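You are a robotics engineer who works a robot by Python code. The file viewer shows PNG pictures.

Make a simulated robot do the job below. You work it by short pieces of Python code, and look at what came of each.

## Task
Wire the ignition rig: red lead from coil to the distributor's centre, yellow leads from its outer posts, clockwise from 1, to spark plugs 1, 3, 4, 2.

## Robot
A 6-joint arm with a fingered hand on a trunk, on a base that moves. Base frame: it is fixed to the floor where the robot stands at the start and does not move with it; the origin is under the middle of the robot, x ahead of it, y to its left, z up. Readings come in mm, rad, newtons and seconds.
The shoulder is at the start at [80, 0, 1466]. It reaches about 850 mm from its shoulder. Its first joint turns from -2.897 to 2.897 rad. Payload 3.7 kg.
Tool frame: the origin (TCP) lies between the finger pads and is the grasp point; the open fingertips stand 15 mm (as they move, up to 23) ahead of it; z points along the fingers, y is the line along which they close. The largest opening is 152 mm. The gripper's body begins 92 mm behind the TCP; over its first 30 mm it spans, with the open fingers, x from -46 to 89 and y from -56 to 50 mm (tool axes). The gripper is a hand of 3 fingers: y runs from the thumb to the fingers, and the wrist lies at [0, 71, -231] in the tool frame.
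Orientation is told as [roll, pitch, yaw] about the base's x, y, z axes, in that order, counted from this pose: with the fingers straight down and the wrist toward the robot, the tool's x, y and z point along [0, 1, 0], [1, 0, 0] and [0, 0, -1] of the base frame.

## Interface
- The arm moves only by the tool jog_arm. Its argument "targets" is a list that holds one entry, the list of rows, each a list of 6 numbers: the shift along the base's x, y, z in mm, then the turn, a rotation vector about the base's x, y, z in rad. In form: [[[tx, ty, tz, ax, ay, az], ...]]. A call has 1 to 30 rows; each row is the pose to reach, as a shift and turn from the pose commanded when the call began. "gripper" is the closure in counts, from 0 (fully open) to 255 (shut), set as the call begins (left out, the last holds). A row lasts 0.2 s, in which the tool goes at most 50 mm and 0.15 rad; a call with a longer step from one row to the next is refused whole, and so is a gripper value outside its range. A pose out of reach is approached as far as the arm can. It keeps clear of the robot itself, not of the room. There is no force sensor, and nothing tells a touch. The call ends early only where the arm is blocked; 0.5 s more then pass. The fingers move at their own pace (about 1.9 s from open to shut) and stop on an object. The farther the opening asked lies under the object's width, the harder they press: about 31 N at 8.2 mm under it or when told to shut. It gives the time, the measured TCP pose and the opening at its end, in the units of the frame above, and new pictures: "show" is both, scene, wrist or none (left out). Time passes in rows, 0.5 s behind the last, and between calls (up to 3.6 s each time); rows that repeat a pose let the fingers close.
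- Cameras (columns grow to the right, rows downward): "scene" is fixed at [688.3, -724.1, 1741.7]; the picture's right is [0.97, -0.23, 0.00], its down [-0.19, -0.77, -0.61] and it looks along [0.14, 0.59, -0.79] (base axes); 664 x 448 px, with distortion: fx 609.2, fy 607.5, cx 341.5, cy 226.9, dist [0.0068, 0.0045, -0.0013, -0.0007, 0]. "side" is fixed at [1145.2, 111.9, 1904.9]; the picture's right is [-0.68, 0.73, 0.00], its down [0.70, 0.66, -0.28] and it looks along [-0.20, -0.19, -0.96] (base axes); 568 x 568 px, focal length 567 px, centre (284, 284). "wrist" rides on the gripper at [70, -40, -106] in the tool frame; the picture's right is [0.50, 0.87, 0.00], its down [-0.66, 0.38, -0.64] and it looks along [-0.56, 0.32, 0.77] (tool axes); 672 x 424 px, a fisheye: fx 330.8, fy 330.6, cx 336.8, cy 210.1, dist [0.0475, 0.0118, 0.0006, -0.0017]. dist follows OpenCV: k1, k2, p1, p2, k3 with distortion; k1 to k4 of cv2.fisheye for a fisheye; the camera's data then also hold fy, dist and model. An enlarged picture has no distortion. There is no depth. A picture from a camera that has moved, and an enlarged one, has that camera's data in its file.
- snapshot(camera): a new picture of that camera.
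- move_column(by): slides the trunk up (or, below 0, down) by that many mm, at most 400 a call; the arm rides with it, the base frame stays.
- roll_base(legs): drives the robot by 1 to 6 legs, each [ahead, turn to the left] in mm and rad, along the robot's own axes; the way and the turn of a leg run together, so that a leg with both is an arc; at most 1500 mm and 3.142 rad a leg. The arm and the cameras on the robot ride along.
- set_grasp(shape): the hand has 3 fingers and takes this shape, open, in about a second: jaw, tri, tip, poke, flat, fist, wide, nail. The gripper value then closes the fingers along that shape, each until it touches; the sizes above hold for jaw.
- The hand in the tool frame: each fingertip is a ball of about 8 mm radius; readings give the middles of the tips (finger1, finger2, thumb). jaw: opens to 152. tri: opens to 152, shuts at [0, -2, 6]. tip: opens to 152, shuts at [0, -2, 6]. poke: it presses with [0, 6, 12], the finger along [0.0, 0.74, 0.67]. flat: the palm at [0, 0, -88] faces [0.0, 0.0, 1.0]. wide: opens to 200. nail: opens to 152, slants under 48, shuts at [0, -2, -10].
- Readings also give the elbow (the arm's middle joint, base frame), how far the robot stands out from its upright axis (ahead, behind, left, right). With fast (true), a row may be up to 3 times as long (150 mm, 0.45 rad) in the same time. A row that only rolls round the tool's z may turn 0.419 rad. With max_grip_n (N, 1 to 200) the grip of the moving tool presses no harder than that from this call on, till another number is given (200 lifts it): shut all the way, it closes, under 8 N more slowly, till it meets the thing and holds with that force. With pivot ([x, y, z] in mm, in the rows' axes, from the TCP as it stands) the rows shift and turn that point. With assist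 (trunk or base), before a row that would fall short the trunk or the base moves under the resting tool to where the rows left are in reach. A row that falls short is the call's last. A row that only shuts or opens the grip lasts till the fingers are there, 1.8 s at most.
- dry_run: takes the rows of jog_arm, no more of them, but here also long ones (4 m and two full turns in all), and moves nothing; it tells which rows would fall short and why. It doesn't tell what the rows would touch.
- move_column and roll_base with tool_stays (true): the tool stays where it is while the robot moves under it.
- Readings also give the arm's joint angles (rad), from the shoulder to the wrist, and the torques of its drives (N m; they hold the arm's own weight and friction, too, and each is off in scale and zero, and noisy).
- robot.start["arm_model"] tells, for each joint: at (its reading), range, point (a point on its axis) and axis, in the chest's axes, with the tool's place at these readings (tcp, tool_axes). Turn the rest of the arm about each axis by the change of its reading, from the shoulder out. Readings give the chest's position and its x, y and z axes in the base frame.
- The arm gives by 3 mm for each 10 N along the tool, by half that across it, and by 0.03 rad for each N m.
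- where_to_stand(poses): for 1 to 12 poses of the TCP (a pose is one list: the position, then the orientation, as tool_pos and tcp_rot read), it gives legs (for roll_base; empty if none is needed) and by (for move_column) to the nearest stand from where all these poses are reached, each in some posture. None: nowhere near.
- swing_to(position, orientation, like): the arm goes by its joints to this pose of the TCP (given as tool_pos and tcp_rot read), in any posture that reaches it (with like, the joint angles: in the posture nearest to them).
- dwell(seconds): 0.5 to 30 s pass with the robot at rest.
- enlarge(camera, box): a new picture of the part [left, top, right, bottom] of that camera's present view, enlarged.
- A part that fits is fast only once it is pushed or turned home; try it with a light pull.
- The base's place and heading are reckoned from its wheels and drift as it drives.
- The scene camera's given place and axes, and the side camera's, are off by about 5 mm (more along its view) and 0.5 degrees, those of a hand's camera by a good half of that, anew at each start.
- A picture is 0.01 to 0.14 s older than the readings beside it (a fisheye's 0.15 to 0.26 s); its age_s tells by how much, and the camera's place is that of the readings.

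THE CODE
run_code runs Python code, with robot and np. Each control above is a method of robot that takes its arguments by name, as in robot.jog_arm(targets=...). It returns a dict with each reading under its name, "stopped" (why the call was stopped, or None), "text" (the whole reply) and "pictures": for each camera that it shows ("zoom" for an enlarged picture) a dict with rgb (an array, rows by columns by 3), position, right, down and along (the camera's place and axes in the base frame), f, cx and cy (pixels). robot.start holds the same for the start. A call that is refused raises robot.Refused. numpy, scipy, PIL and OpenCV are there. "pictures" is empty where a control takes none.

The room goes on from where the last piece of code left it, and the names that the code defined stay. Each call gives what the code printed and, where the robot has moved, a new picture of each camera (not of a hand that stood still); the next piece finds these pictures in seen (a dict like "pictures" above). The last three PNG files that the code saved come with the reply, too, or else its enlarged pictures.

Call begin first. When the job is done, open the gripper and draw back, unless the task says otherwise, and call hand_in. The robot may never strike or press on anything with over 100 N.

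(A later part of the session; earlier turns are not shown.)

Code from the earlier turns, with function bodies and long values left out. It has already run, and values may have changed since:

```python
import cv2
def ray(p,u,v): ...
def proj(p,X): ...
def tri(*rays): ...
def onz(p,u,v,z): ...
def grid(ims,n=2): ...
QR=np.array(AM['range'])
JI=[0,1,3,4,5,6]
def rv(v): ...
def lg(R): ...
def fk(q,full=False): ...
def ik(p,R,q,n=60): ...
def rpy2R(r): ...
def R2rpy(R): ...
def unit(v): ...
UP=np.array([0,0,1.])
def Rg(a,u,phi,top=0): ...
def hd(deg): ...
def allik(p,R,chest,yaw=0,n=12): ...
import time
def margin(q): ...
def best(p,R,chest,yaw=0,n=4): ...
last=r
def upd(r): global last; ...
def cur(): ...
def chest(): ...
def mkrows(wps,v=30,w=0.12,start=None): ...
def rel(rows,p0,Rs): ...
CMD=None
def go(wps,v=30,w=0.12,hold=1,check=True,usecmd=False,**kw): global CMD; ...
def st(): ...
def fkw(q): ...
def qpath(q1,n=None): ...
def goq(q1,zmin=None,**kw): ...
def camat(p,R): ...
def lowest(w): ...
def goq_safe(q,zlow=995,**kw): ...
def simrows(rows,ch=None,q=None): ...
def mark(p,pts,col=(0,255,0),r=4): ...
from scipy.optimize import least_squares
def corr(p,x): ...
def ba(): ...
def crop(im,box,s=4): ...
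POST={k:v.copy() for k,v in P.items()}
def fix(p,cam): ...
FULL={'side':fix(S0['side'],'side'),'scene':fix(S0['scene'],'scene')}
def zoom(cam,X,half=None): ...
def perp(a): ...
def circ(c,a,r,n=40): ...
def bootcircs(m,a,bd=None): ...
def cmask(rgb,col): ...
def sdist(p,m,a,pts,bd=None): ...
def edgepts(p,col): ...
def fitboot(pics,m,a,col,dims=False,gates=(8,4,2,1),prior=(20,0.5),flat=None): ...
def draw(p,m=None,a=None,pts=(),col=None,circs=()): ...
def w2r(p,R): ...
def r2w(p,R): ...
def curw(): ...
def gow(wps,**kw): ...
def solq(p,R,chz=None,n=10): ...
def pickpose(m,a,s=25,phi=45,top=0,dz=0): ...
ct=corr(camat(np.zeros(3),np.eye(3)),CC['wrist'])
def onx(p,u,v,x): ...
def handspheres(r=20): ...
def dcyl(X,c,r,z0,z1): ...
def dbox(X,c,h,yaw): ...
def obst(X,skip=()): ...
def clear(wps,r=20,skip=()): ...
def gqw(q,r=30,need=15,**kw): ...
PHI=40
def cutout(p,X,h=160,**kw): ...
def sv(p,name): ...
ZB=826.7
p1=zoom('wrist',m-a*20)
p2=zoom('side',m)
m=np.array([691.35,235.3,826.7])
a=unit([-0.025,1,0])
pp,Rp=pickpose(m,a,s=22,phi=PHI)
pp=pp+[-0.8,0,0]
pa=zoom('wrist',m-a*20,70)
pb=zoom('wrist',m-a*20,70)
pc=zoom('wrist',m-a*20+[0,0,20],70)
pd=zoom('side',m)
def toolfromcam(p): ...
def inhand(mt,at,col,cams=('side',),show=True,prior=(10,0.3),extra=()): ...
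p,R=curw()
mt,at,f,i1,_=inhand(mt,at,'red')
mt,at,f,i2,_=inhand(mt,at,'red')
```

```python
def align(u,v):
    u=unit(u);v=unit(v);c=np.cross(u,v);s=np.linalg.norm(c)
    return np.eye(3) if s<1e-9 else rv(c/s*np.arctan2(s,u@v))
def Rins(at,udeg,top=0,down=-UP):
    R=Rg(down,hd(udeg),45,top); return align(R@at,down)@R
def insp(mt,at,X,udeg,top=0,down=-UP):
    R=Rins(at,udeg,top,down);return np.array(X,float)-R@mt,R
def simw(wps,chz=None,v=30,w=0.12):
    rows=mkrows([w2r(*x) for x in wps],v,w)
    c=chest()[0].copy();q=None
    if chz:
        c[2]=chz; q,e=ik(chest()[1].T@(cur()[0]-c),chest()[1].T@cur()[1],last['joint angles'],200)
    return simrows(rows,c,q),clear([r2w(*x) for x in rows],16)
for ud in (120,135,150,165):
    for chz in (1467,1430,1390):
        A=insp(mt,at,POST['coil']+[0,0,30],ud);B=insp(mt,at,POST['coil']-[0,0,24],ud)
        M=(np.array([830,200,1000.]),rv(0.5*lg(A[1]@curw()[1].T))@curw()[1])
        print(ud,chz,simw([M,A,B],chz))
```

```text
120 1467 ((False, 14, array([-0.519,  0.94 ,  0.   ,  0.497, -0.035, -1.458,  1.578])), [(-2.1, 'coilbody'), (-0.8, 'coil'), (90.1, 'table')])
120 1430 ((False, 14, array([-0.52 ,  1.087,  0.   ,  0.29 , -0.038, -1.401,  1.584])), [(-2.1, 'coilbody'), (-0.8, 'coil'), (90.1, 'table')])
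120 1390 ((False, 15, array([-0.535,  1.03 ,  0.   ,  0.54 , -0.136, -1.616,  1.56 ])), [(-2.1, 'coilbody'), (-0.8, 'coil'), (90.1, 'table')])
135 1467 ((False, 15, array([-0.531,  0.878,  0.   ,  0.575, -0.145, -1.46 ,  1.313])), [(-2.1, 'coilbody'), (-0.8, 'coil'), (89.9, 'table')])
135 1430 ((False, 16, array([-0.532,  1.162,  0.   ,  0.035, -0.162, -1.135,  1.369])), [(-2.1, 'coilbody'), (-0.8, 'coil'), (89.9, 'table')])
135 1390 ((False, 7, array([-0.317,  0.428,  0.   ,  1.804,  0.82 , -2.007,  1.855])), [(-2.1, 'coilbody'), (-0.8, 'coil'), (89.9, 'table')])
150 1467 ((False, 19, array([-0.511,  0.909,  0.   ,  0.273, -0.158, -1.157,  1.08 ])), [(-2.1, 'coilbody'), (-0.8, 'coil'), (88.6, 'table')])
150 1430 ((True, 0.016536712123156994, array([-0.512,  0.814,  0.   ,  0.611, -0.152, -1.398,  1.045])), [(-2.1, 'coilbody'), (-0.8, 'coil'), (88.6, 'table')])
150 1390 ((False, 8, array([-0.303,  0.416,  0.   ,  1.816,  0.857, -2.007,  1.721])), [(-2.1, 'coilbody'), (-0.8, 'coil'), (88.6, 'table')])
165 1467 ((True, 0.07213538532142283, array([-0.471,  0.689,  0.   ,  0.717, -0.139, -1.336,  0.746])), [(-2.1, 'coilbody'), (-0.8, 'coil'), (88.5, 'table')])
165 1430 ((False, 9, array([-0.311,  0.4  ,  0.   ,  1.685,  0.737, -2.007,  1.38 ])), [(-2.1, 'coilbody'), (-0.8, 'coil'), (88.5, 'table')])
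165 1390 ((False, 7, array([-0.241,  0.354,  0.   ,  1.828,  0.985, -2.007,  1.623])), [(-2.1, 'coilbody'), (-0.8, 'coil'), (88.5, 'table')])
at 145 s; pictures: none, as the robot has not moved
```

```python
A=insp(mt,at,POST['coil']+[0,0,30],165)
M=(np.array([830,200,1000.]),rv(0.5*lg(A[1]@curw()[1].T))@curw()[1])
gow([M],v=15,w=0.07,hold=2);st()
mt,at,f,i1,_=inhand(mt,at,'red',cams=('side','scene'))
```

```text
pos [829.7, 201.3, 1002.3] rot [0.28, 0.002, -0.893] gap 18.2 tips [[11.9, 6.5, 4.4], [-11.5, 7.2, 3.7], [-0.2, -3.5, -0.2]]
  q [-0.284, 0.316, 0.0, 1.656, 0.803, -1.922, 1.37] tq [0.29, 8.82, -0.43, 4.82, 0.41, 0.6, 0.0] chest [365.5, -0.5, 1466.4] base [365.9, -0.3, -0.01] elbow [578.6, 37.9, 1153.5]
inhand [ 0.675 -5.334 21.733] [ 0.015 -0.82   0.573] phi 55.1 world [831.406 209.282 981.449] [-0.379  0.748 -0.544] ([218, 17, 6], 0.11)
at 153 s; pictures: scene, wrist, side, a.png
```

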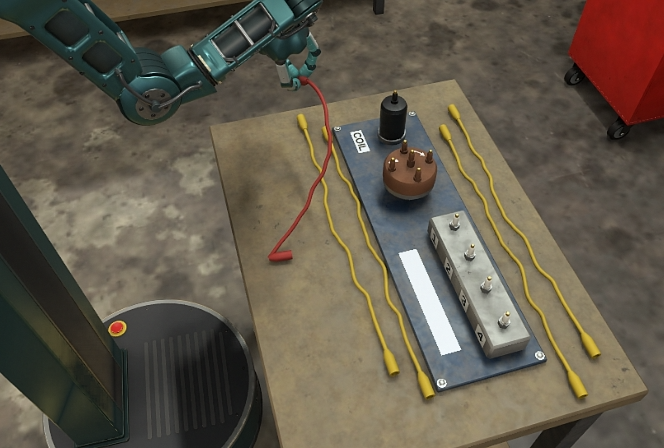

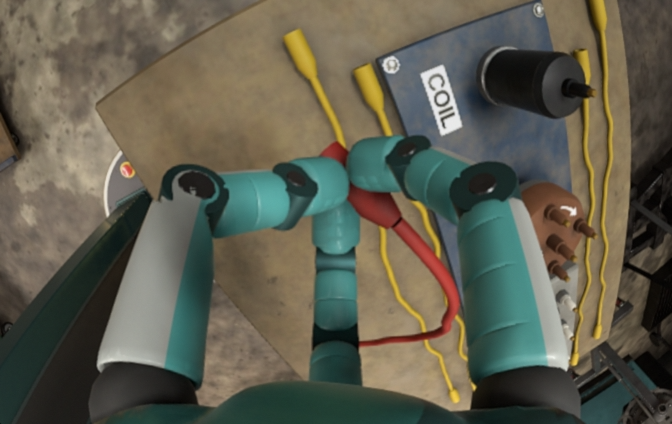

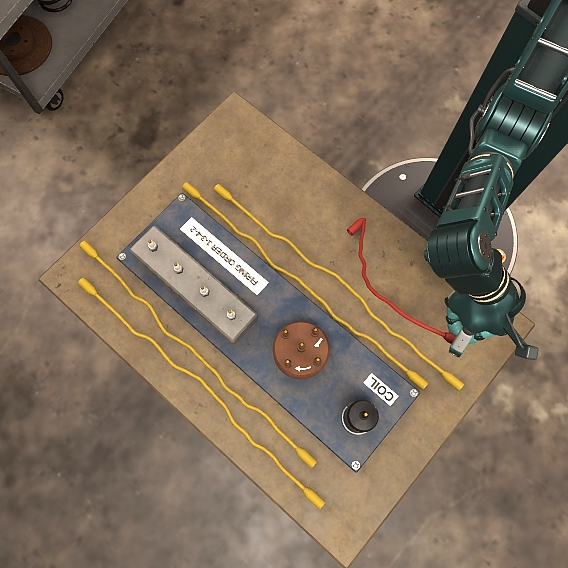

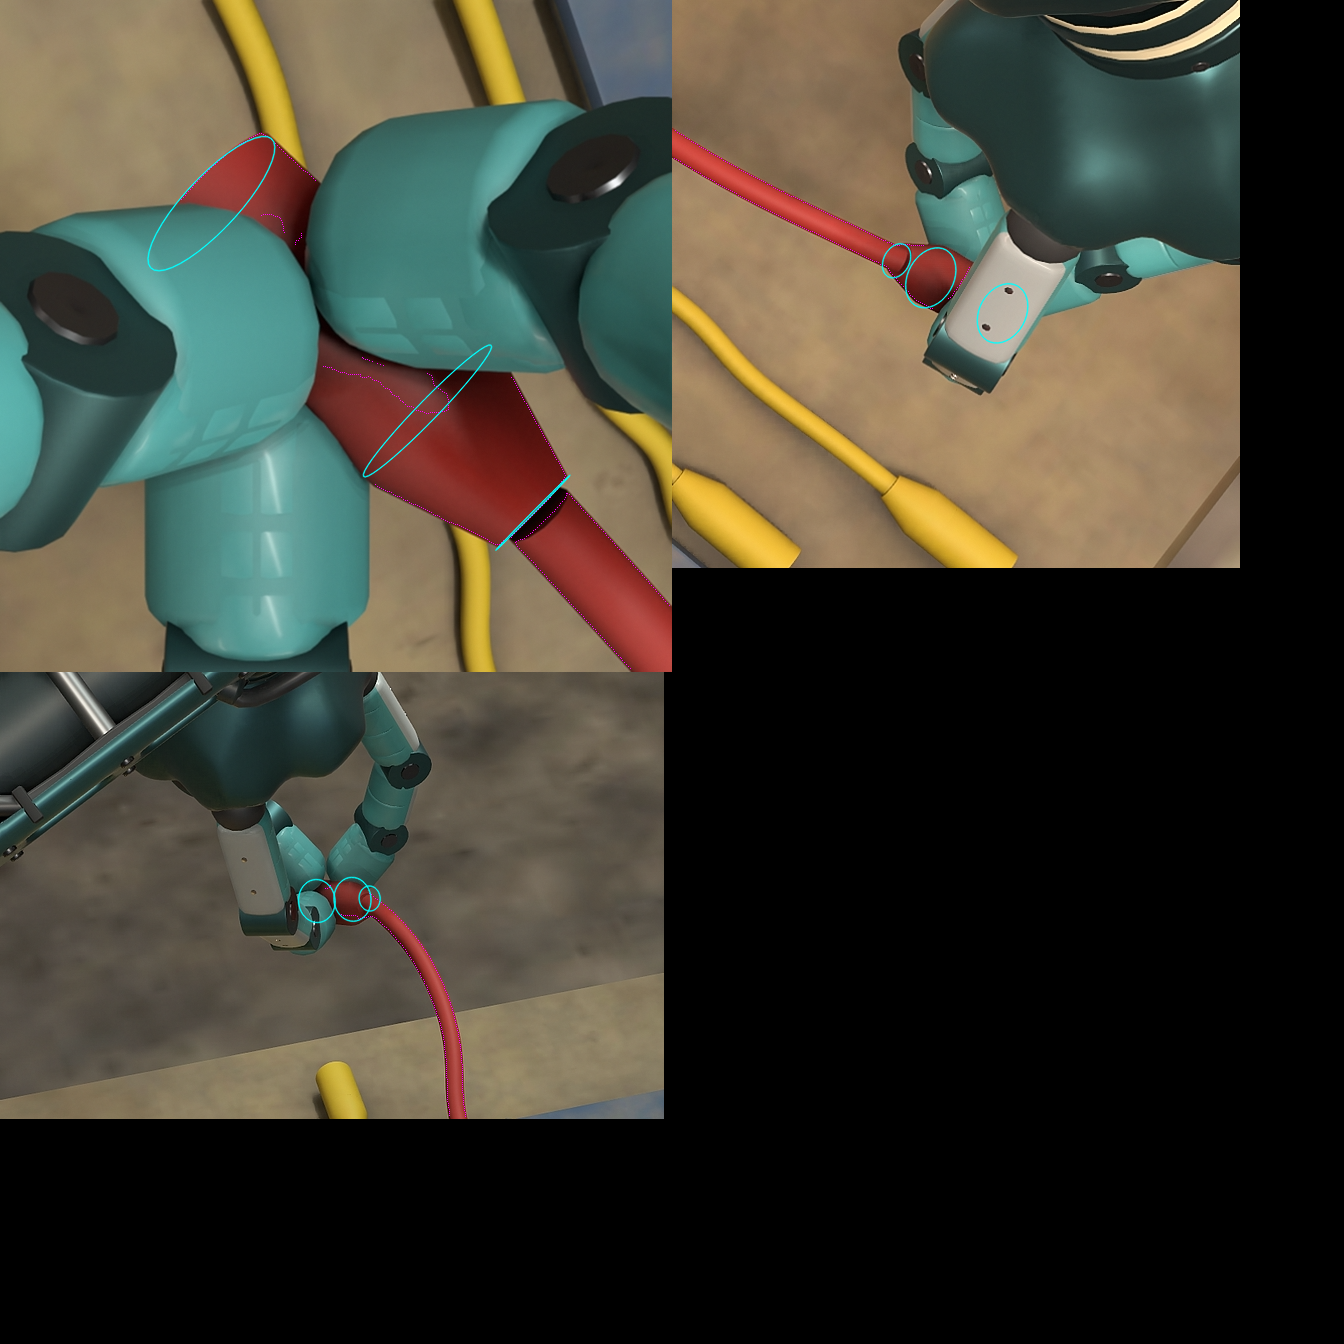

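```python
Xb=onz(FULL['side'],357,225,ZB);print(Xb)
pa=zoom('side',Xb);pb=zoom('scene',Xb)
sv(grid([pa['rgb'],pb['rgb']]),'a.png')
```

```text
[732.036 -82.511 826.7  ]
at 156 s; pictures: a.png
```

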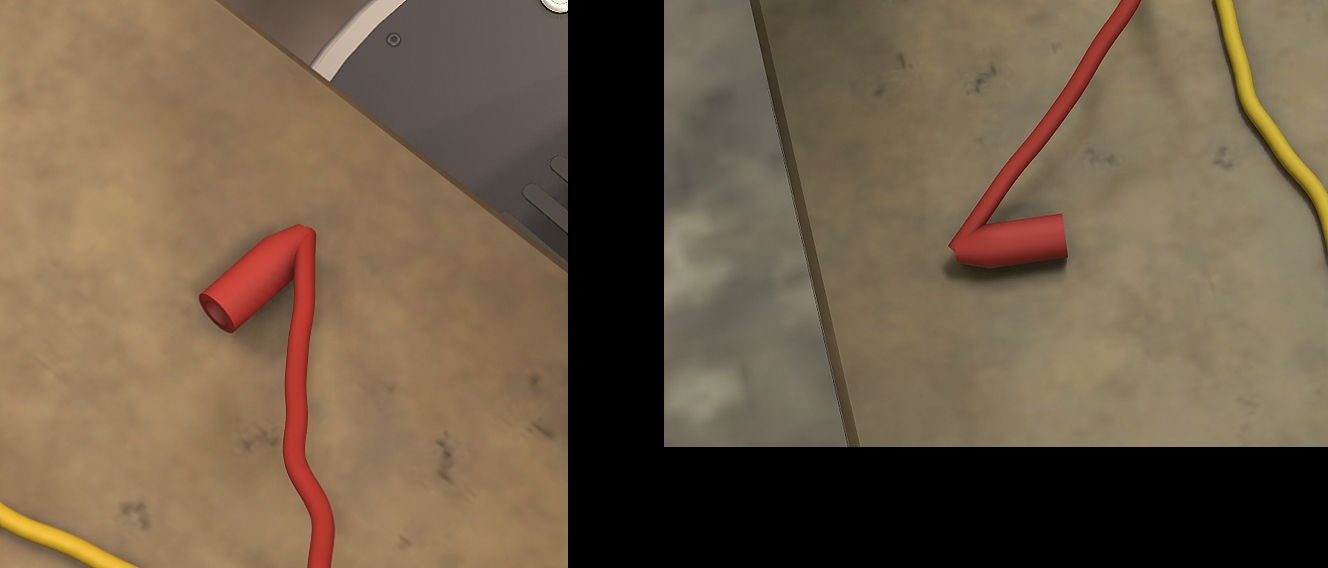

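```python
Rq=Rg(unit([0,1,0]),UP,45)
gow([(np.array([760,205,900.]),Rq)],v=20,w=0.1,hold=0);st()
gow([(np.array([760,205,847.]),Rq)],v=12,w=0.1,hold=1,usecmd=True);st()
pa=zoom('wrist',[760,205,830],70)
gow([(np.array([760,205,847.]),Rq)],hold=3,usecmd=True,gripper=180)
gow([(np.array([760,175,872.]),Rq)],hold=2,usecmd=True,gripper=150)
pb=zoom('wrist',[760,205,830],90)
sv(grid([pa['rgb'],pb['rgb']]),'a.png')
```

```text
pos [759.0, 202.3, 898.1] rot [0.002, 0.788, -1.567] gap 17.6 tips [[12.6, 7.5, 5.2], [-12.0, 6.9, 4.8], [-0.7, -5.8, 0.3]]
  q [0.016, 0.133, 0.0, 1.087, 1.48, -1.571, 1.22] tq [-0.06, 5.89, -0.45, 4.25, 0.74, -0.14, 0.13] chest [365.3, -0.7, 1466.4] base [365.9, -0.3, -0.01] elbow [525.9, -1.9, 1133.4]
pos [759.7, 202.8, 845.8] rot [0.003, 0.783, -1.565] gap 17.7 tips [[11.6, 8.0, 5.0], [-12.0, 6.9, 4.8], [-0.1, -5.0, 0.6]]
  q [0.019, 0.302, 0.0, 0.583, 1.482, -1.543, 0.883] tq [0.07, 6.72, -0.73, 3.39, 0.05, -0.04, 0.11] chest [365.5, -0.1, 1467.0] base [365.9, -0.3, -0.01] elbow [579.4, -6.4, 1151.1]
at 167 s; pictures: scene, wrist, side, a.png
```

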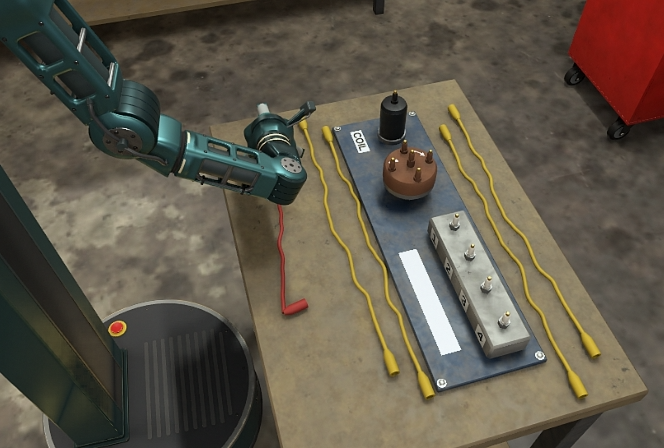

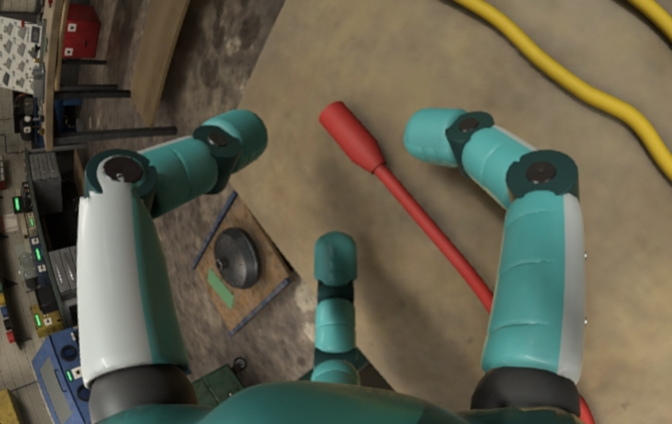

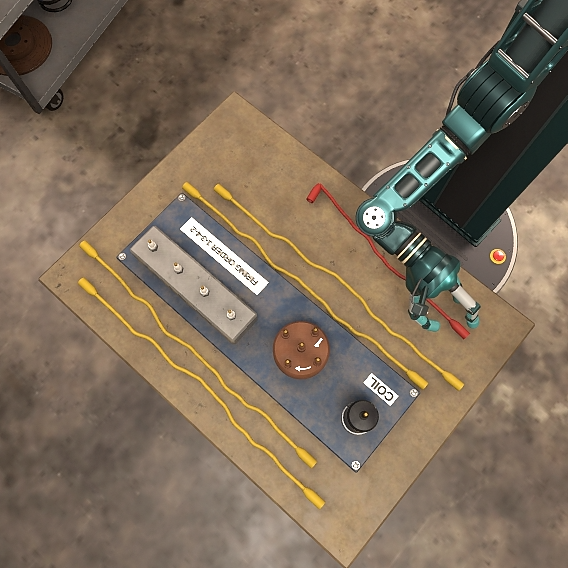

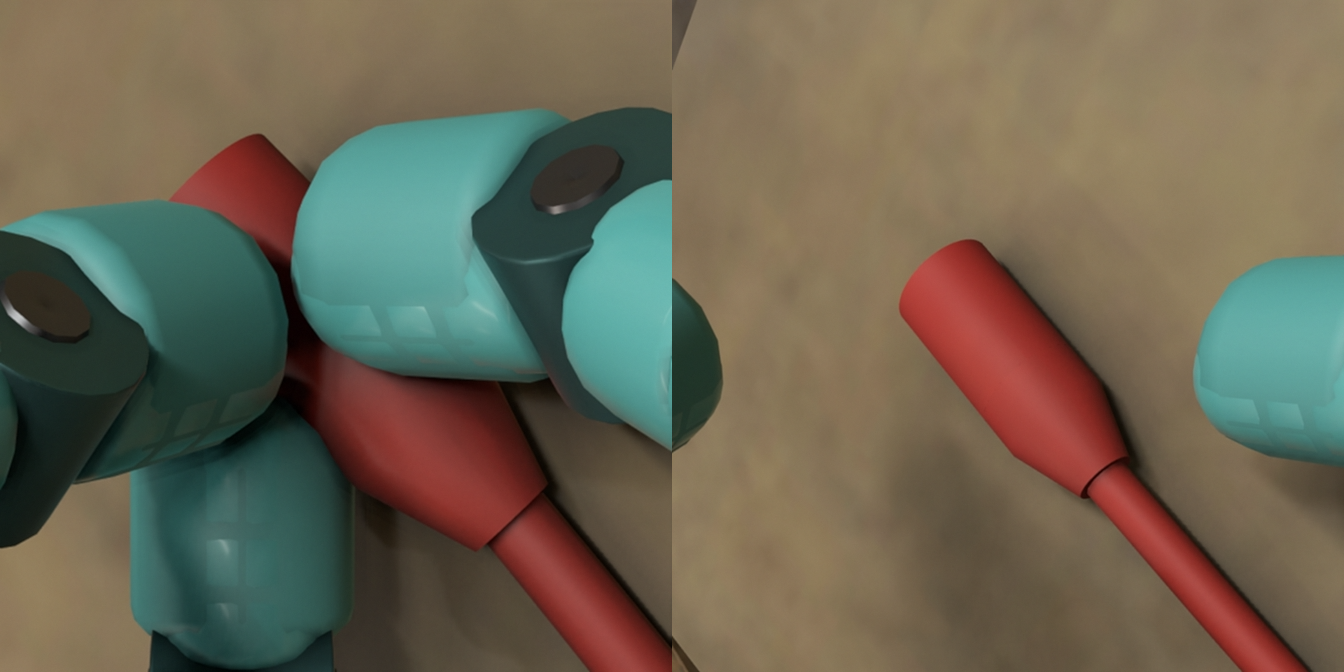

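```python
def cmask(rgb,col):
    h=cv2.cvtColor(np.ascontiguousarray(rgb),cv2.COLOR_RGB2HSV).astype(int)
    H,S,V=h[...,0],h[...,1],h[...,2]
    if col=='red': m=((H<5)|(H>170))&(S>105)&(V>25)
    elif col=='yel': m=(H>=17)&(H<=32)&(S>160)&(V>40)
    elif col=='teal': m=(H>=60)&(H<=100)&(S>50)
    return m.astype(np.uint8)
def coarse(p,m,a,col,rad=15,dang=30,z=None):
    z=ZB if z is None else z
    M=cmask(p['rgb'],col).astype(float);h,w=M.shape
    ins=np.array([(s,t) for s in (2,8,14,20,26) for t in (-6.5,0,6.5)]+[(33,0),(39,0)])
    out=np.array([(s,t) for s in (2,10,18,26) for t in (-11.5,11.5)]+[(-6,-4),(-6,0),(-6,4),(40,-9),(40,9)])
    G=np.array([(x,y) for x in np.arange(-rad,rad+.1,1.5) for y in np.arange(-rad,rad+.1,1.5)])
    a0=np.degrees(np.arctan2(a[1],a[0]));bst=(-1e9,)
    c0=np.array([m[0],m[1],z])-hd(a0)*18
    for an in np.arange(a0-dang,a0+dang+.1,5):
        d=hd(an);n=hd(an+90);sc=0
        for S,sg in ((ins,1),(out,-1)):
            X=(c0+d*18+np.c_[G,np.zeros(len(G))])[:,None]-S[None,:,:1]*d+S[None,:,1:]*n
            u=proj(p,X.reshape(-1,3)).astype(int);ok=(u[:,0]>=0)&(u[:,0]<w)&(u[:,1]>=0)&(u[:,1]<h)
            v=M[np.clip(u[:,1],0,h-1),np.clip(u[:,0],0,w-1)]*ok
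            sc=sc+sg*v.reshape(len(G),-1).sum(1)
        k=sc.argmax()
        if sc[k]>bst[0]: bst=(sc[k],c0+d*18+[*G[k],0],d)
    return bst
def findw(m,a,col,rad=12,dang=25,z=None,side=True):
    z=ZB if z is None else z
    pw=zoom('wrist',np.array(m)-unit(a)*20)
    s,m,a=coarse(pw,m,a,col,rad,dang,z)
    pics=[pw]+([zoom('side',m-a*20)] if side else [])
    f=fitboot(pics[:1],m,a,col,prior=(20,0.5),flat=z,gates=(4,2,1,0.6));print('find',s,f)
    return f[0],f[1],[draw(p,f[0],f[1],col=col) for p in pics]
def pick(m,a,phi=35,s=22,g=229,top=0,lift=22,dz=0,approach=25,gopen=208):
    m=np.array([m[0],m[1],ZB+dz]);pp,Rp=pickpose(m,a,s=s,phi=phi,top=top)
    gow((pp+[0,0,approach],Rp),gripper=gopen,hold=3,max_grip_n=200)
    gow((pp+[0,0,1],Rp),v=5,hold=1,usecmd=True);st()
    gow((pp+[0,0,-0.5],Rp),v=0.6,hold=2,usecmd=True,gripper=g);st()
    gow((pp+[0,0,lift],Rp),v=3,hold=1,usecmd=True);st()
    a=unit([a[0],a[1],0])
    return Rp.T@(m-pp-[0,0,1]),Rp.T@a
m,a,ims=findw([760,228,ZB],[0,1,0],'red')
mt,at=pick(m,a,phi=35,s=22,g=229)
mt,at,f,i1,_=inhand(mt,at,'red')
A=insp(mt,at,POST['coil']+[0,0,30],165)
M=(np.array([830,200,1000.]),rv(0.5*lg(A[1]@curw()[1].T))@curw()[1])
gow([M],v=15,w=0.07,hold=2);st()
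mt,at,f,i2,_=inhand(mt,at,'red')
sv(grid(i1+i2),'a.png')
```

```text
find 17.0 (array([760.418, 223.941, 826.738]), array([ 0.069,  0.998, -0.001]), ([280], 0.05))
Traceback (most recent call last):
  File "code30", line 43, in <module>
    mt,at=pick(m,a,phi=35,s=22,g=229)
          ~~~~^^^^^^^^^^^^^^^^^^^^^^^
  File "code30", line 37, in pick
    gow((pp+[0,0,1],Rp),v=5,hold=1,usecmd=True);st()
    ~~~^^^^^^^^^^^^^^^^^^^^^^^^^^^^^^^^^^^^^^^^
  File "code17", line 7, in gow
    return go([w2r(p,R) for p,R in wps],**kw)
  File "code8", line 38, in go
    if not ok: raise Exception(f'row {m} of {len(rows)} not reachable, q={q}')
               ^^^^^^^^^^^^^^^^^^^^^^^^^^^^^^^^^^^^^^^^^^^^^^^^^^^^^^^^^^^^^^^
Exception: row 0 of 5 not reachable, q=[ 0.074  0.385  0.     0.283  1.611 -1.648  0.67 ]
at 168 s; pictures: scene, wrist, side, 191_zoom.png, 192_zoom.png
```

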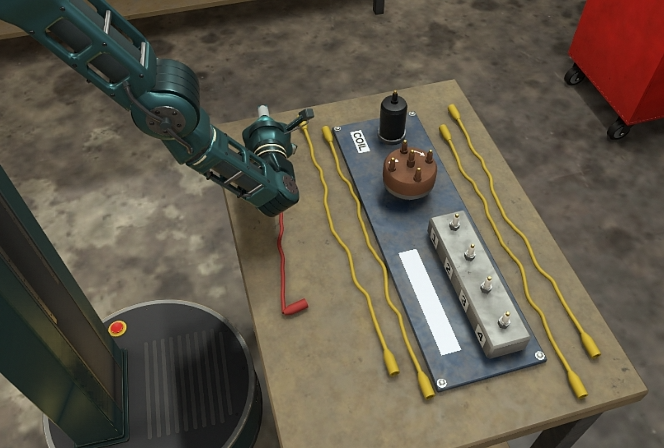

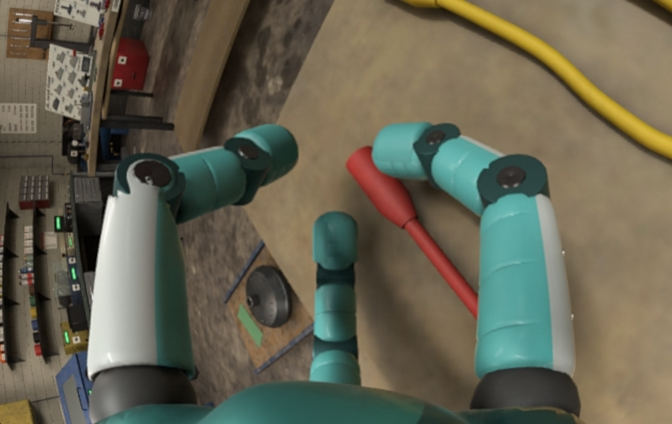

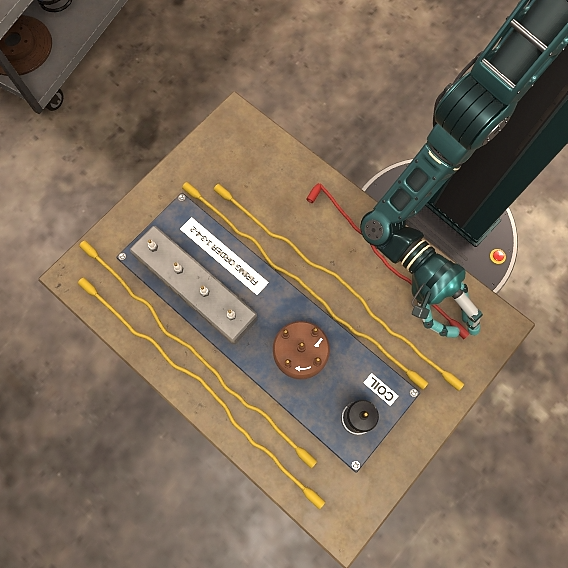

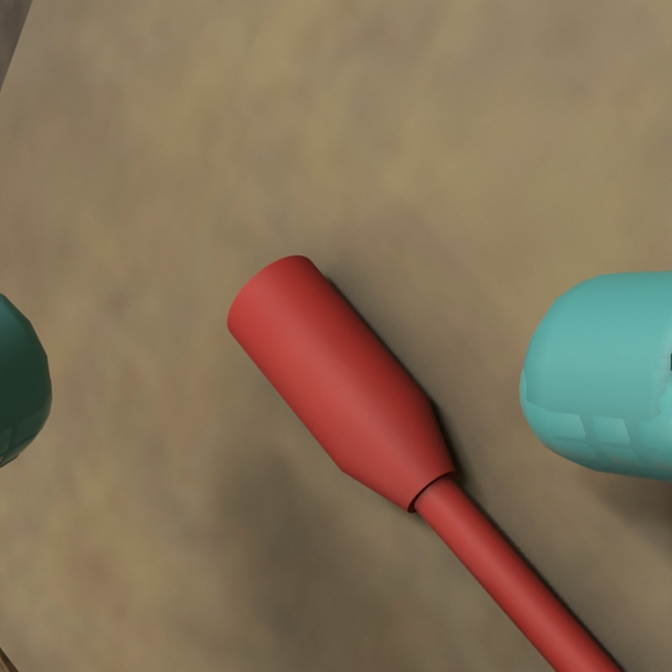

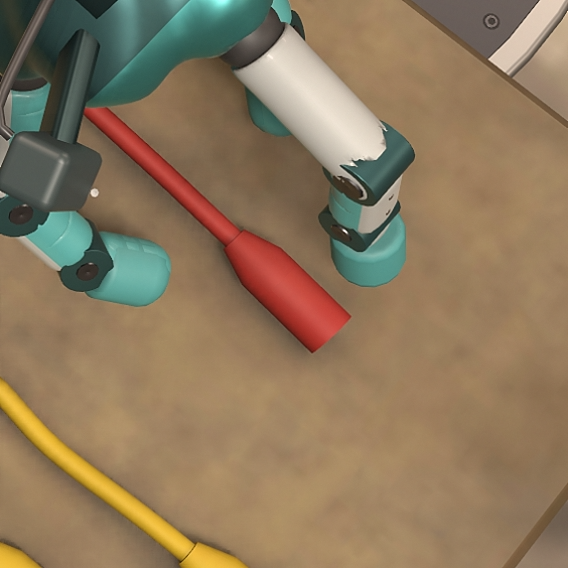

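```python
def ik(p,R,q,n=60):
    q=np.array(q,float)
    for it in range(n):
        pp,RR,pts,axs=fk(q,True)
        e=np.r_[p-pp,200*lg(R@RR.T)];ne=np.linalg.norm(e)
        if ne<0.1: break
        J=np.r_[np.cross(axs,pp-pts).T,200*axs.T]
        dq=J.T@np.linalg.solve(J@J.T+min(25,1+ne*2)*np.eye(6),e)
        m=np.abs(dq).max()
        if m>0.4: dq*=0.4/m
        q[JI]+=dq; q=np.clip(q,QR[:,0],QR[:,1])
    return q,ne
def col_to(z,stay=True):
    global CMD
    by=z-chest()[0][2]
    by=min(by,last['trunk travel left (down, up)'][1]-1)
    if abs(by)>2: upd(robot.move_column(by=float(by),tool_stays=stay)); CMD=None
col_to(1420);st()
mt,at=pick(m,a,phi=35,s=22,g=229)
mt,at,f,i1,_=inhand(mt,at,'red')
p,R=curw();gow([(p+[20,0,70],R)],v=15,hold=0)
col_to(1475);st()
A=insp(mt,at,POST['coil']+[0,0,30],165)
M=(np.array([830,200,1000.]),rv(0.5*lg(A[1]@curw()[1].T))@curw()[1])
gow([M],v=15,w=0.07,hold=2);st()
mt,at,f,i2,_=inhand(mt,at,'red')
sv(grid(i1+i2),'a.png')
```

```text
pos [759.9, 199.8, 862.4] rot [-0.008, 0.95, -1.639] gap 27.8 tips [[19.5, 11.1, 5.7], [-18.7, 11.5, 5.4], [0.0, -22.8, 6.2]]
  q [0.08, 0.138, 0.0, 0.974, 1.627, -1.63, 1.117] tq [0.11, 6.58, -0.32, 3.77, 0.78, -0.46, 0.01] chest [366.4, 1.3, 1419.2] base [365.9, -0.3, -0.01] elbow [525.6, -8.4, 1083.4]
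pos [758.6, 204.1, 841.9] rot [0.014, 0.959, -1.632] gap 27.8 tips [[19.5, 11.1, 5.7], [-18.7, 11.5, 5.4], [0.0, -22.8, 6.2]]
  q [0.066, 0.197, 0.0, 0.775, 1.637, -1.628, 0.967] tq [0.1, 6.29, -0.41, 2.78, -0.07, 0.45, -0.04] chest [365.6, 0.9, 1420.0] base [365.9, -0.3, -0.01] elbow [547.9, -10.2, 1092.3]
pos [757.9, 204.2, 838.8] rot [0.012, 0.958, -1.632] gap 20.2 tips [[14.2, 8.0, 5.5], [-13.8, 8.0, 5.0], [0.0, -5.6, -1.4]]
  q [0.068, 0.202, 0.0, 0.754, 1.634, -1.628, 0.953] tq [-0.12, 6.11, -0.31, 3.39, 0.06, -0.01, 0.03] chest [365.8, 1.1, 1419.9] base [365.9, -0.3, -0.01] elbow [550.5, -8.7, 1092.3]
pos [758.3, 202.4, 859.6] rot [0.011, 0.955, -1.633] gap 19.4 tips [[14.2, 8.0, 5.5], [-13.8, 8.0, 5.0], [0.2, -7.4, -0.9]]
  q [0.073, 0.133, 0.0, 0.96, 1.639, -1.623, 1.089] tq [-0.16, 6.52, -0.62, 3.87, 0.73, -0.45, 0.01] chest [366.5, 0.3, 1419.6] base [365.9, -0.3, -0.01] elbow [523.6, -5.2, 1086.6]
inhand [-0.092 -2.301 20.616] [ 0.064 -0.675  0.735] phi 42.6 world [759.405 222.276 849.64 ] [0.135 0.982 0.129] ([223, 43], 0.12)
pos [777.8, 204.5, 928.1] rot [0.013, 0.958, -1.633] gap 20.3 tips [[12.9, 7.7, 4.4], [-13.8, 8.0, 5.0], [0.2, -6.5, 0.0]]
  q [0.065, 0.173, 0.0, 0.965, 1.644, -1.613, 1.133] tq [-0.28, 6.18, -0.54, 4.36, 0.76, -0.25, 0.08] chest [366.3, 0.0, 1476.0] base [365.9, -0.3, -0.01] elbow [539.8, -8.8, 1146.4]
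pos [829.2, 198.6, 1000.5] rot [0.289, 0.091, -0.911] gap 19.6 tips [[12.4, 7.4, 5.2], [-12.2, 7.6, 4.7], [0.4, -6.4, -0.2]]
  q [-0.236, 0.312, 0.0, 1.593, 0.881, -1.892, 1.342] tq [-0.19, 8.55, -0.42, 4.72, 0.47, 0.45, -0.02] chest [366.4, -0.1, 1476.0] base [365.9, -0.3, -0.01] elbow [581.1, 29.5, 1162.6]
inhand [ 3.358 -5.411 16.641] [ 0.163 -0.766  0.621] phi 51.0 world [831.927 209.813 986.457] [-0.234  0.846 -0.479] ([44, 10], 0.2)
at 184 s; pictures: scene, wrist, side, a.png
```

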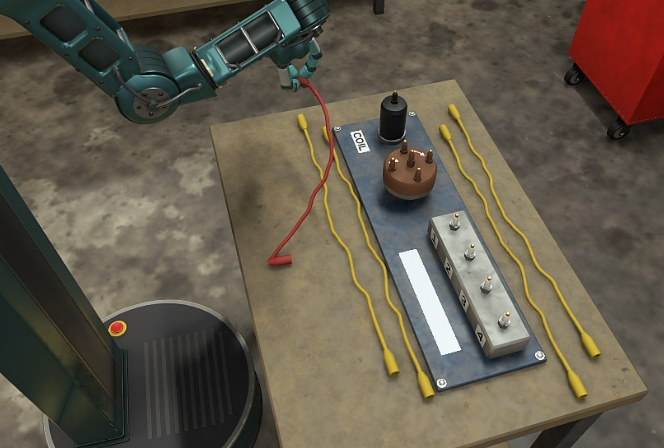

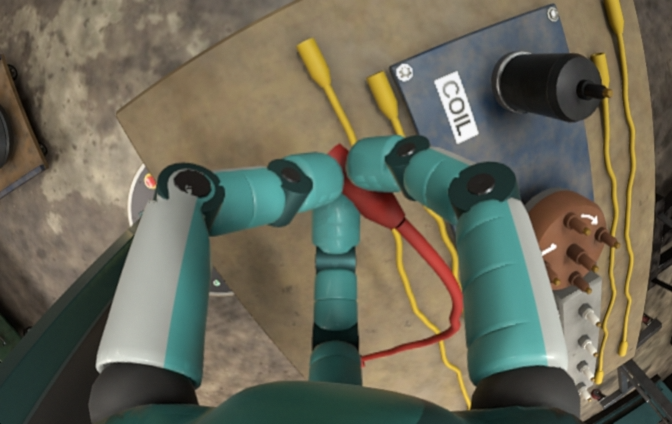

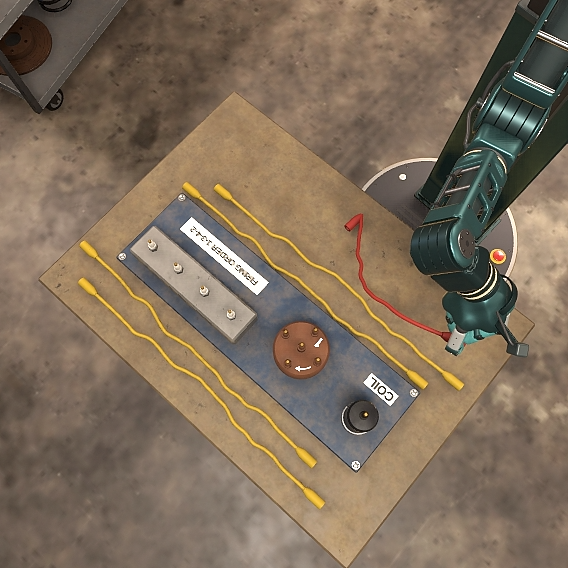

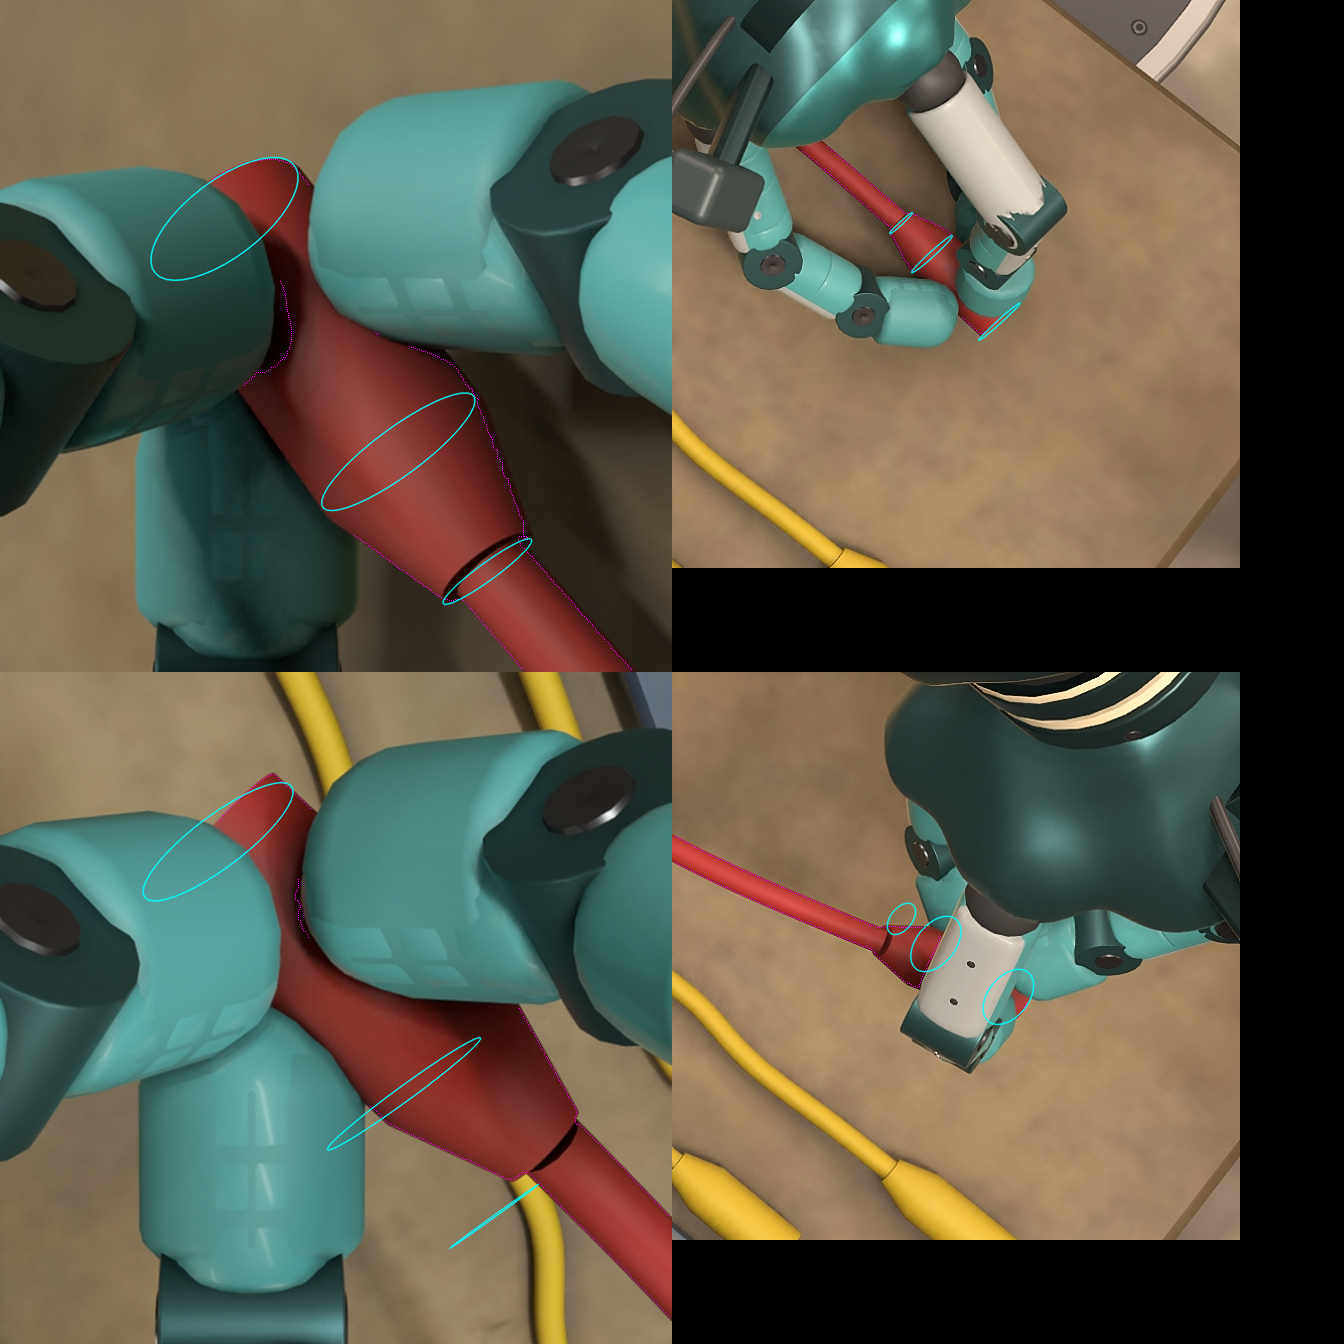

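```python
PINCH=np.array([0,11.5,6.5])
def fithand(pics,p,R,col,top=0,s=22,phis=(30,40,50,60,70),prev=None):
    Tp=rv([0,0,np.radians({0:0,1:120,2:-120}[top])])
    E=[edgepts(x,col) for x in pics];bst=None
    starts=[]
    for ph in phis:
        at=Tp@np.array([0,-np.sin(np.radians(ph)),np.cos(np.radians(ph))]);starts.append((Tp@PINCH+at*s,at))
    if prev is not None: starts=[prev]+starts
    for mt,at in starts:
        try: f=fitboot(pics,p+R@mt,R@at,col,prior=(8,0.3),gates=(4,2,1,0.6))
        except Exception as e: continue
        sc=sum((np.abs(sdist(x,f[0],f[1],e)+0.5)*np.linalg.norm(f[0]-x['position'])/x['f']<0.3).sum() for x,e in zip(pics,E) if len(e))
        if bst is None or sc>bst[0]: bst=(sc,f)
    return bst[1]
def inhand(col,cams=('side',),top=0,s=22,phis=(35,45,55,65),prev=None,extra=(),half=75):
    p,R=curw();X=p+R@np.array([0,2,10.])
    pw=zoom('wrist',X,half);pics=[pw]+[zoom(c,X) for c in cams]
    p,R=toolfromcam(pw)
    f=fithand(pics,p,R,col,top,s,phis,prev)
    mt2=R.T@(f[0]-p);at2=R.T@f[1]
    print('inhand',mt2,at2,'phi',np.degrees(np.arccos(at2[2])).round(1),'world',f[0],f[1],f[2],'tool',p-curw()[0])
    ims=[draw(x,f[0],f[1],col=col,pts=extra) for x in pics]
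    return mt2,at2,f,ims,pics
t=time.time();mt,at,f,i1,_=inhand('red');print(time.time()-t)
sv(grid(i1),'a.png')
for ud in (135,150,165,180):
    A=insp(mt,at,POST['coil']+[0,0,30],ud);B=insp(mt,at,POST['coil']-[0,0,24],ud)
    print(ud,simw([A,B]))
```

```text
inhand [ 3.093 -5.731 14.173] [ 0.151 -0.978  0.145] phi 81.7 world [831.069 209.245 988.766] [-0.456  0.89  -0.009] ([168, 26], 0.09) tool [0.516 0.943 0.406]
8.60620927810669
135 ((False, 11, array([-0.682,  0.811,  0.   ,  0.435, -0.504, -1.311,  1.592])), [(-16.1, 'coilbody'), (-3.9, 'coil'), (48.5, 'plate')])
150 ((False, 12, array([-0.679,  0.812,  0.   ,  0.274, -0.713, -1.079,  1.551])), [(-16.1, 'coilbody'), (-3.9, 'coil'), (48.5, 'plate')])
165 ((False, 15, array([-0.631,  0.596,  0.   ,  0.435, -0.838, -0.852,  1.368])), [(-16.1, 'coilbody'), (-3.9, 'coil'), (48.5, 'plate')])
180 ((True, 0.11794839230478926, array([-0.533,  0.444,  0.   ,  0.665, -0.8  , -0.685,  1.041])), [(-16.1, 'coilbody'), (-3.9, 'coil'), (48.5, 'plate')])
at 186 s; pictures: a.png
```

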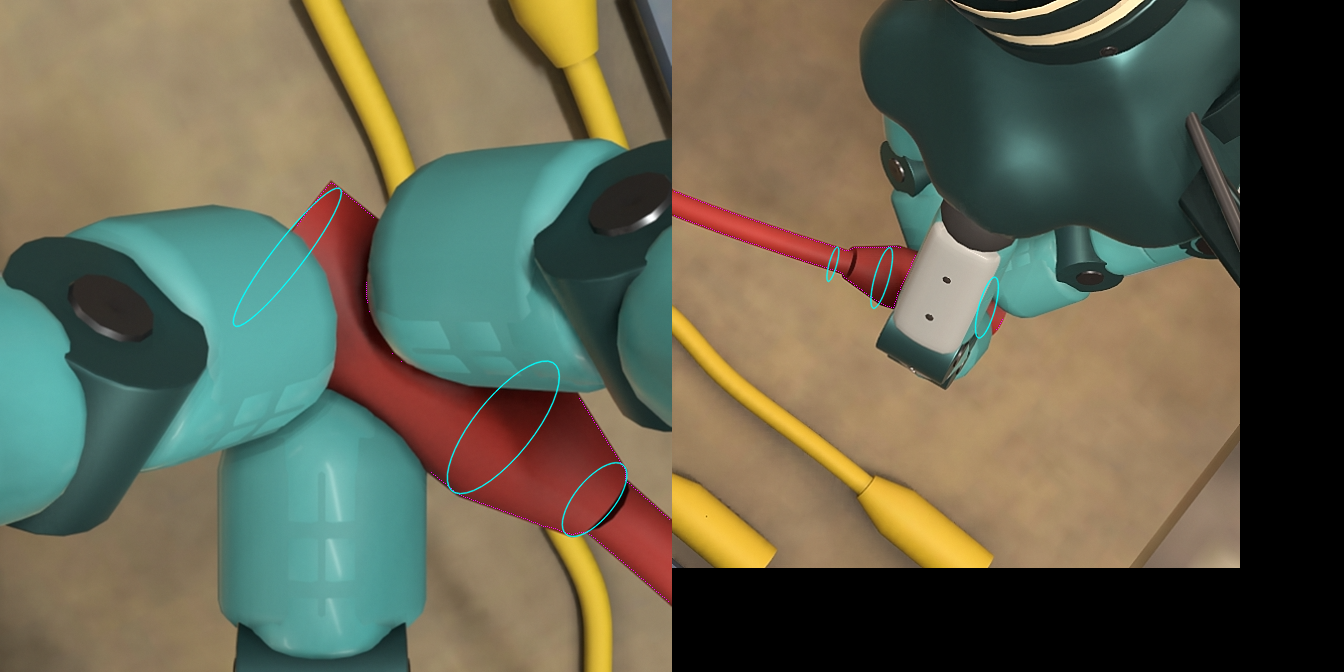

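```python
def fitboot(pics,m,a,col,gates=(8,4,2,1),prior=(20,0.5),flat=None,E=None,sym=None,off=None,wts=None):
    m=np.array(m,float);a=unit(a);E=E or [edgepts(p,col) for p in pics];e1,e2=perp(a);a0=a;m0=m
    sc=[np.linalg.norm(m-p['position'])/p['f'] for p in pics]
    off=off or [0]*len(pics); wts=wts or [1 if s<0.2 else 1.8 for s in sc]
    def unp(x):
        aa=unit(a0+x[3]*e1+x[4]*e2)
        return m0-a0*20+x[:3]+aa*20,aa
    oi=np.cumsum([5]+[2*(o>0) for o in off])
    x=np.zeros(oi[-1])
    def sh(x,i): return x[oi[i]:oi[i]+2]/sc[i] if off[i]>0 else 0
    for g in gates:
        mm,aa=unp(x);S=[]
        for i,(p,e,s) in enumerate(zip(pics,E,sc)):
            S.append(e[np.abs(sdist(p,mm,aa,e+sh(x,i)))*s<g] if len(e) else e)
        def res(x):
            mm,aa=unp(x)
            o=[(sdist(p,mm,aa,e+sh(x,i))+0.5)*s*wts[i] for i,(p,e,s) in enumerate(zip(pics,S,sc)) if len(e)]
            o.append(np.r_[x[:3]/prior[0],x[3:5]/prior[1]])
            for i in range(len(pics)):
                if off[i]>0: o.append(np.repeat(x[oi[i]:oi[i]+2]/off[i]*0.15,4))
            if flat is not None: o.append(np.repeat([(mm[2]-flat)*0.5,aa[2]*15],10))
            if sym is not None: o.append(np.repeat([(mm-aa*22-sym[0])@sym[1]*0.12,aa@sym[1]*1.5],6))
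            return np.concatenate(o)
        s_=least_squares(res,x,loss='cauchy',f_scale=max(0.3,g/4),x_scale=np.r_[1,1,1,.05,.05,np.ones(len(x)-5)],max_nfev=8 if g>1 else 15,ftol=1e-4,xtol=1e-4);x=s_.x
    mm,aa=unp(x)
    score=sum(w*(np.abs(sdist(p,mm,aa,e+sh(x,i))+0.5)*s<0.3).sum() for i,(p,e,s,w) in enumerate(zip(pics,E,sc,wts)) if len(e))
    return mm,aa,([len(e) for e in S],round(float(score)),x[5:].round(1))
def fithand(pics,p,R,col,top=0,ss=(20,24),phis=(35,50,65),prev=None,off=None):
    Tp=rv([0,0,np.radians({0:0,1:120,2:-120}[top])])
    E=[edgepts(x,col) for x in pics];bst=None;starts=[]
    for ph in phis:
        at=Tp@np.array([0,-np.sin(np.radians(ph)),np.cos(np.radians(ph))])
        for s in ss: starts.append((Tp@PINCH+at*s,at))
    if prev is not None: starts=[prev]+starts
    for mt,at in starts:
        f=fitboot(pics,p+R@mt,R@at,col,prior=(8,0.3),gates=(3,1.5,0.6),E=E,sym=(p,R@Tp[:,0]),off=off)
        if bst is None or f[2][1]>bst[2][1]: bst=f
    return bst
def inhand(col,cams=('side',),top=0,ss=(20,24),phis=(35,50,65),prev=None,extra=(),half=75,off=0):
    p,R=curw();X=p+R@np.array([0,2,10.])
    pw=zoom('wrist',X,half);pics=[pw]+[zoom(c,X) for c in cams]
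    p,R=toolfromcam(pw)
    f=fithand(pics,p,R,col,top,ss,phis,prev,[0]+[off]*len(cams))
    mt2=R.T@(f[0]-p);at2=R.T@f[1]
    print('inhand',mt2,at2,'phi',np.degrees(np.arccos(at2[2])).round(1),'world',f[0],f[1],f[2],'tool',p-curw()[0])
    ims=[draw(x,f[0],f[1],col=col,pts=extra) for x in pics]
    return mt2,at2,f,ims,pics
t=time.time();mt,at,f,i1,_=inhand('red',cams=('side','scene'),off=1.5);print(time.time()-t)
sv(grid(i1),'a.png')
for ud in (150,165,180):
    A=insp(mt,at,POST['coil']+[0,0,30],ud);B=insp(mt,at,POST['coil']-[0,0,24],ud)
    print(ud,simw([A,B]))
```

```text
inhand [ 0.687 -5.111 19.654] [ 0.06  -0.938  0.341] phi 70.1 world [830.547 208.719 982.793] [-0.468  0.854 -0.226] ([157, 65, 19], 284, array([-3.5,  0.4,  3. ,  0.8])) tool [0.516 0.943 0.406]
6.946623086929321
150 ((False, 12, array([-0.632,  0.987,  0.   ,  0.035, -0.683, -0.795,  1.6  ])), [(-11.7, 'coilbody'), (1.4, 'coil'), (62.6, 'plate')])
165 ((True, 0.1188269810567939, array([-0.576,  0.562,  0.   ,  0.647, -0.524, -0.95 ,  1.077])), [(-11.7, 'coilbody'), (1.4, 'coil'), (62.6, 'plate')])
180 ((True, 0.11365054792040175, array([-0.478,  0.388,  0.   ,  0.958, -0.354, -0.925,  0.618])), [(-11.7, 'coilbody'), (1.4, 'coil'), (62.6, 'plate')])
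at 186 s; pictures: a.png
```

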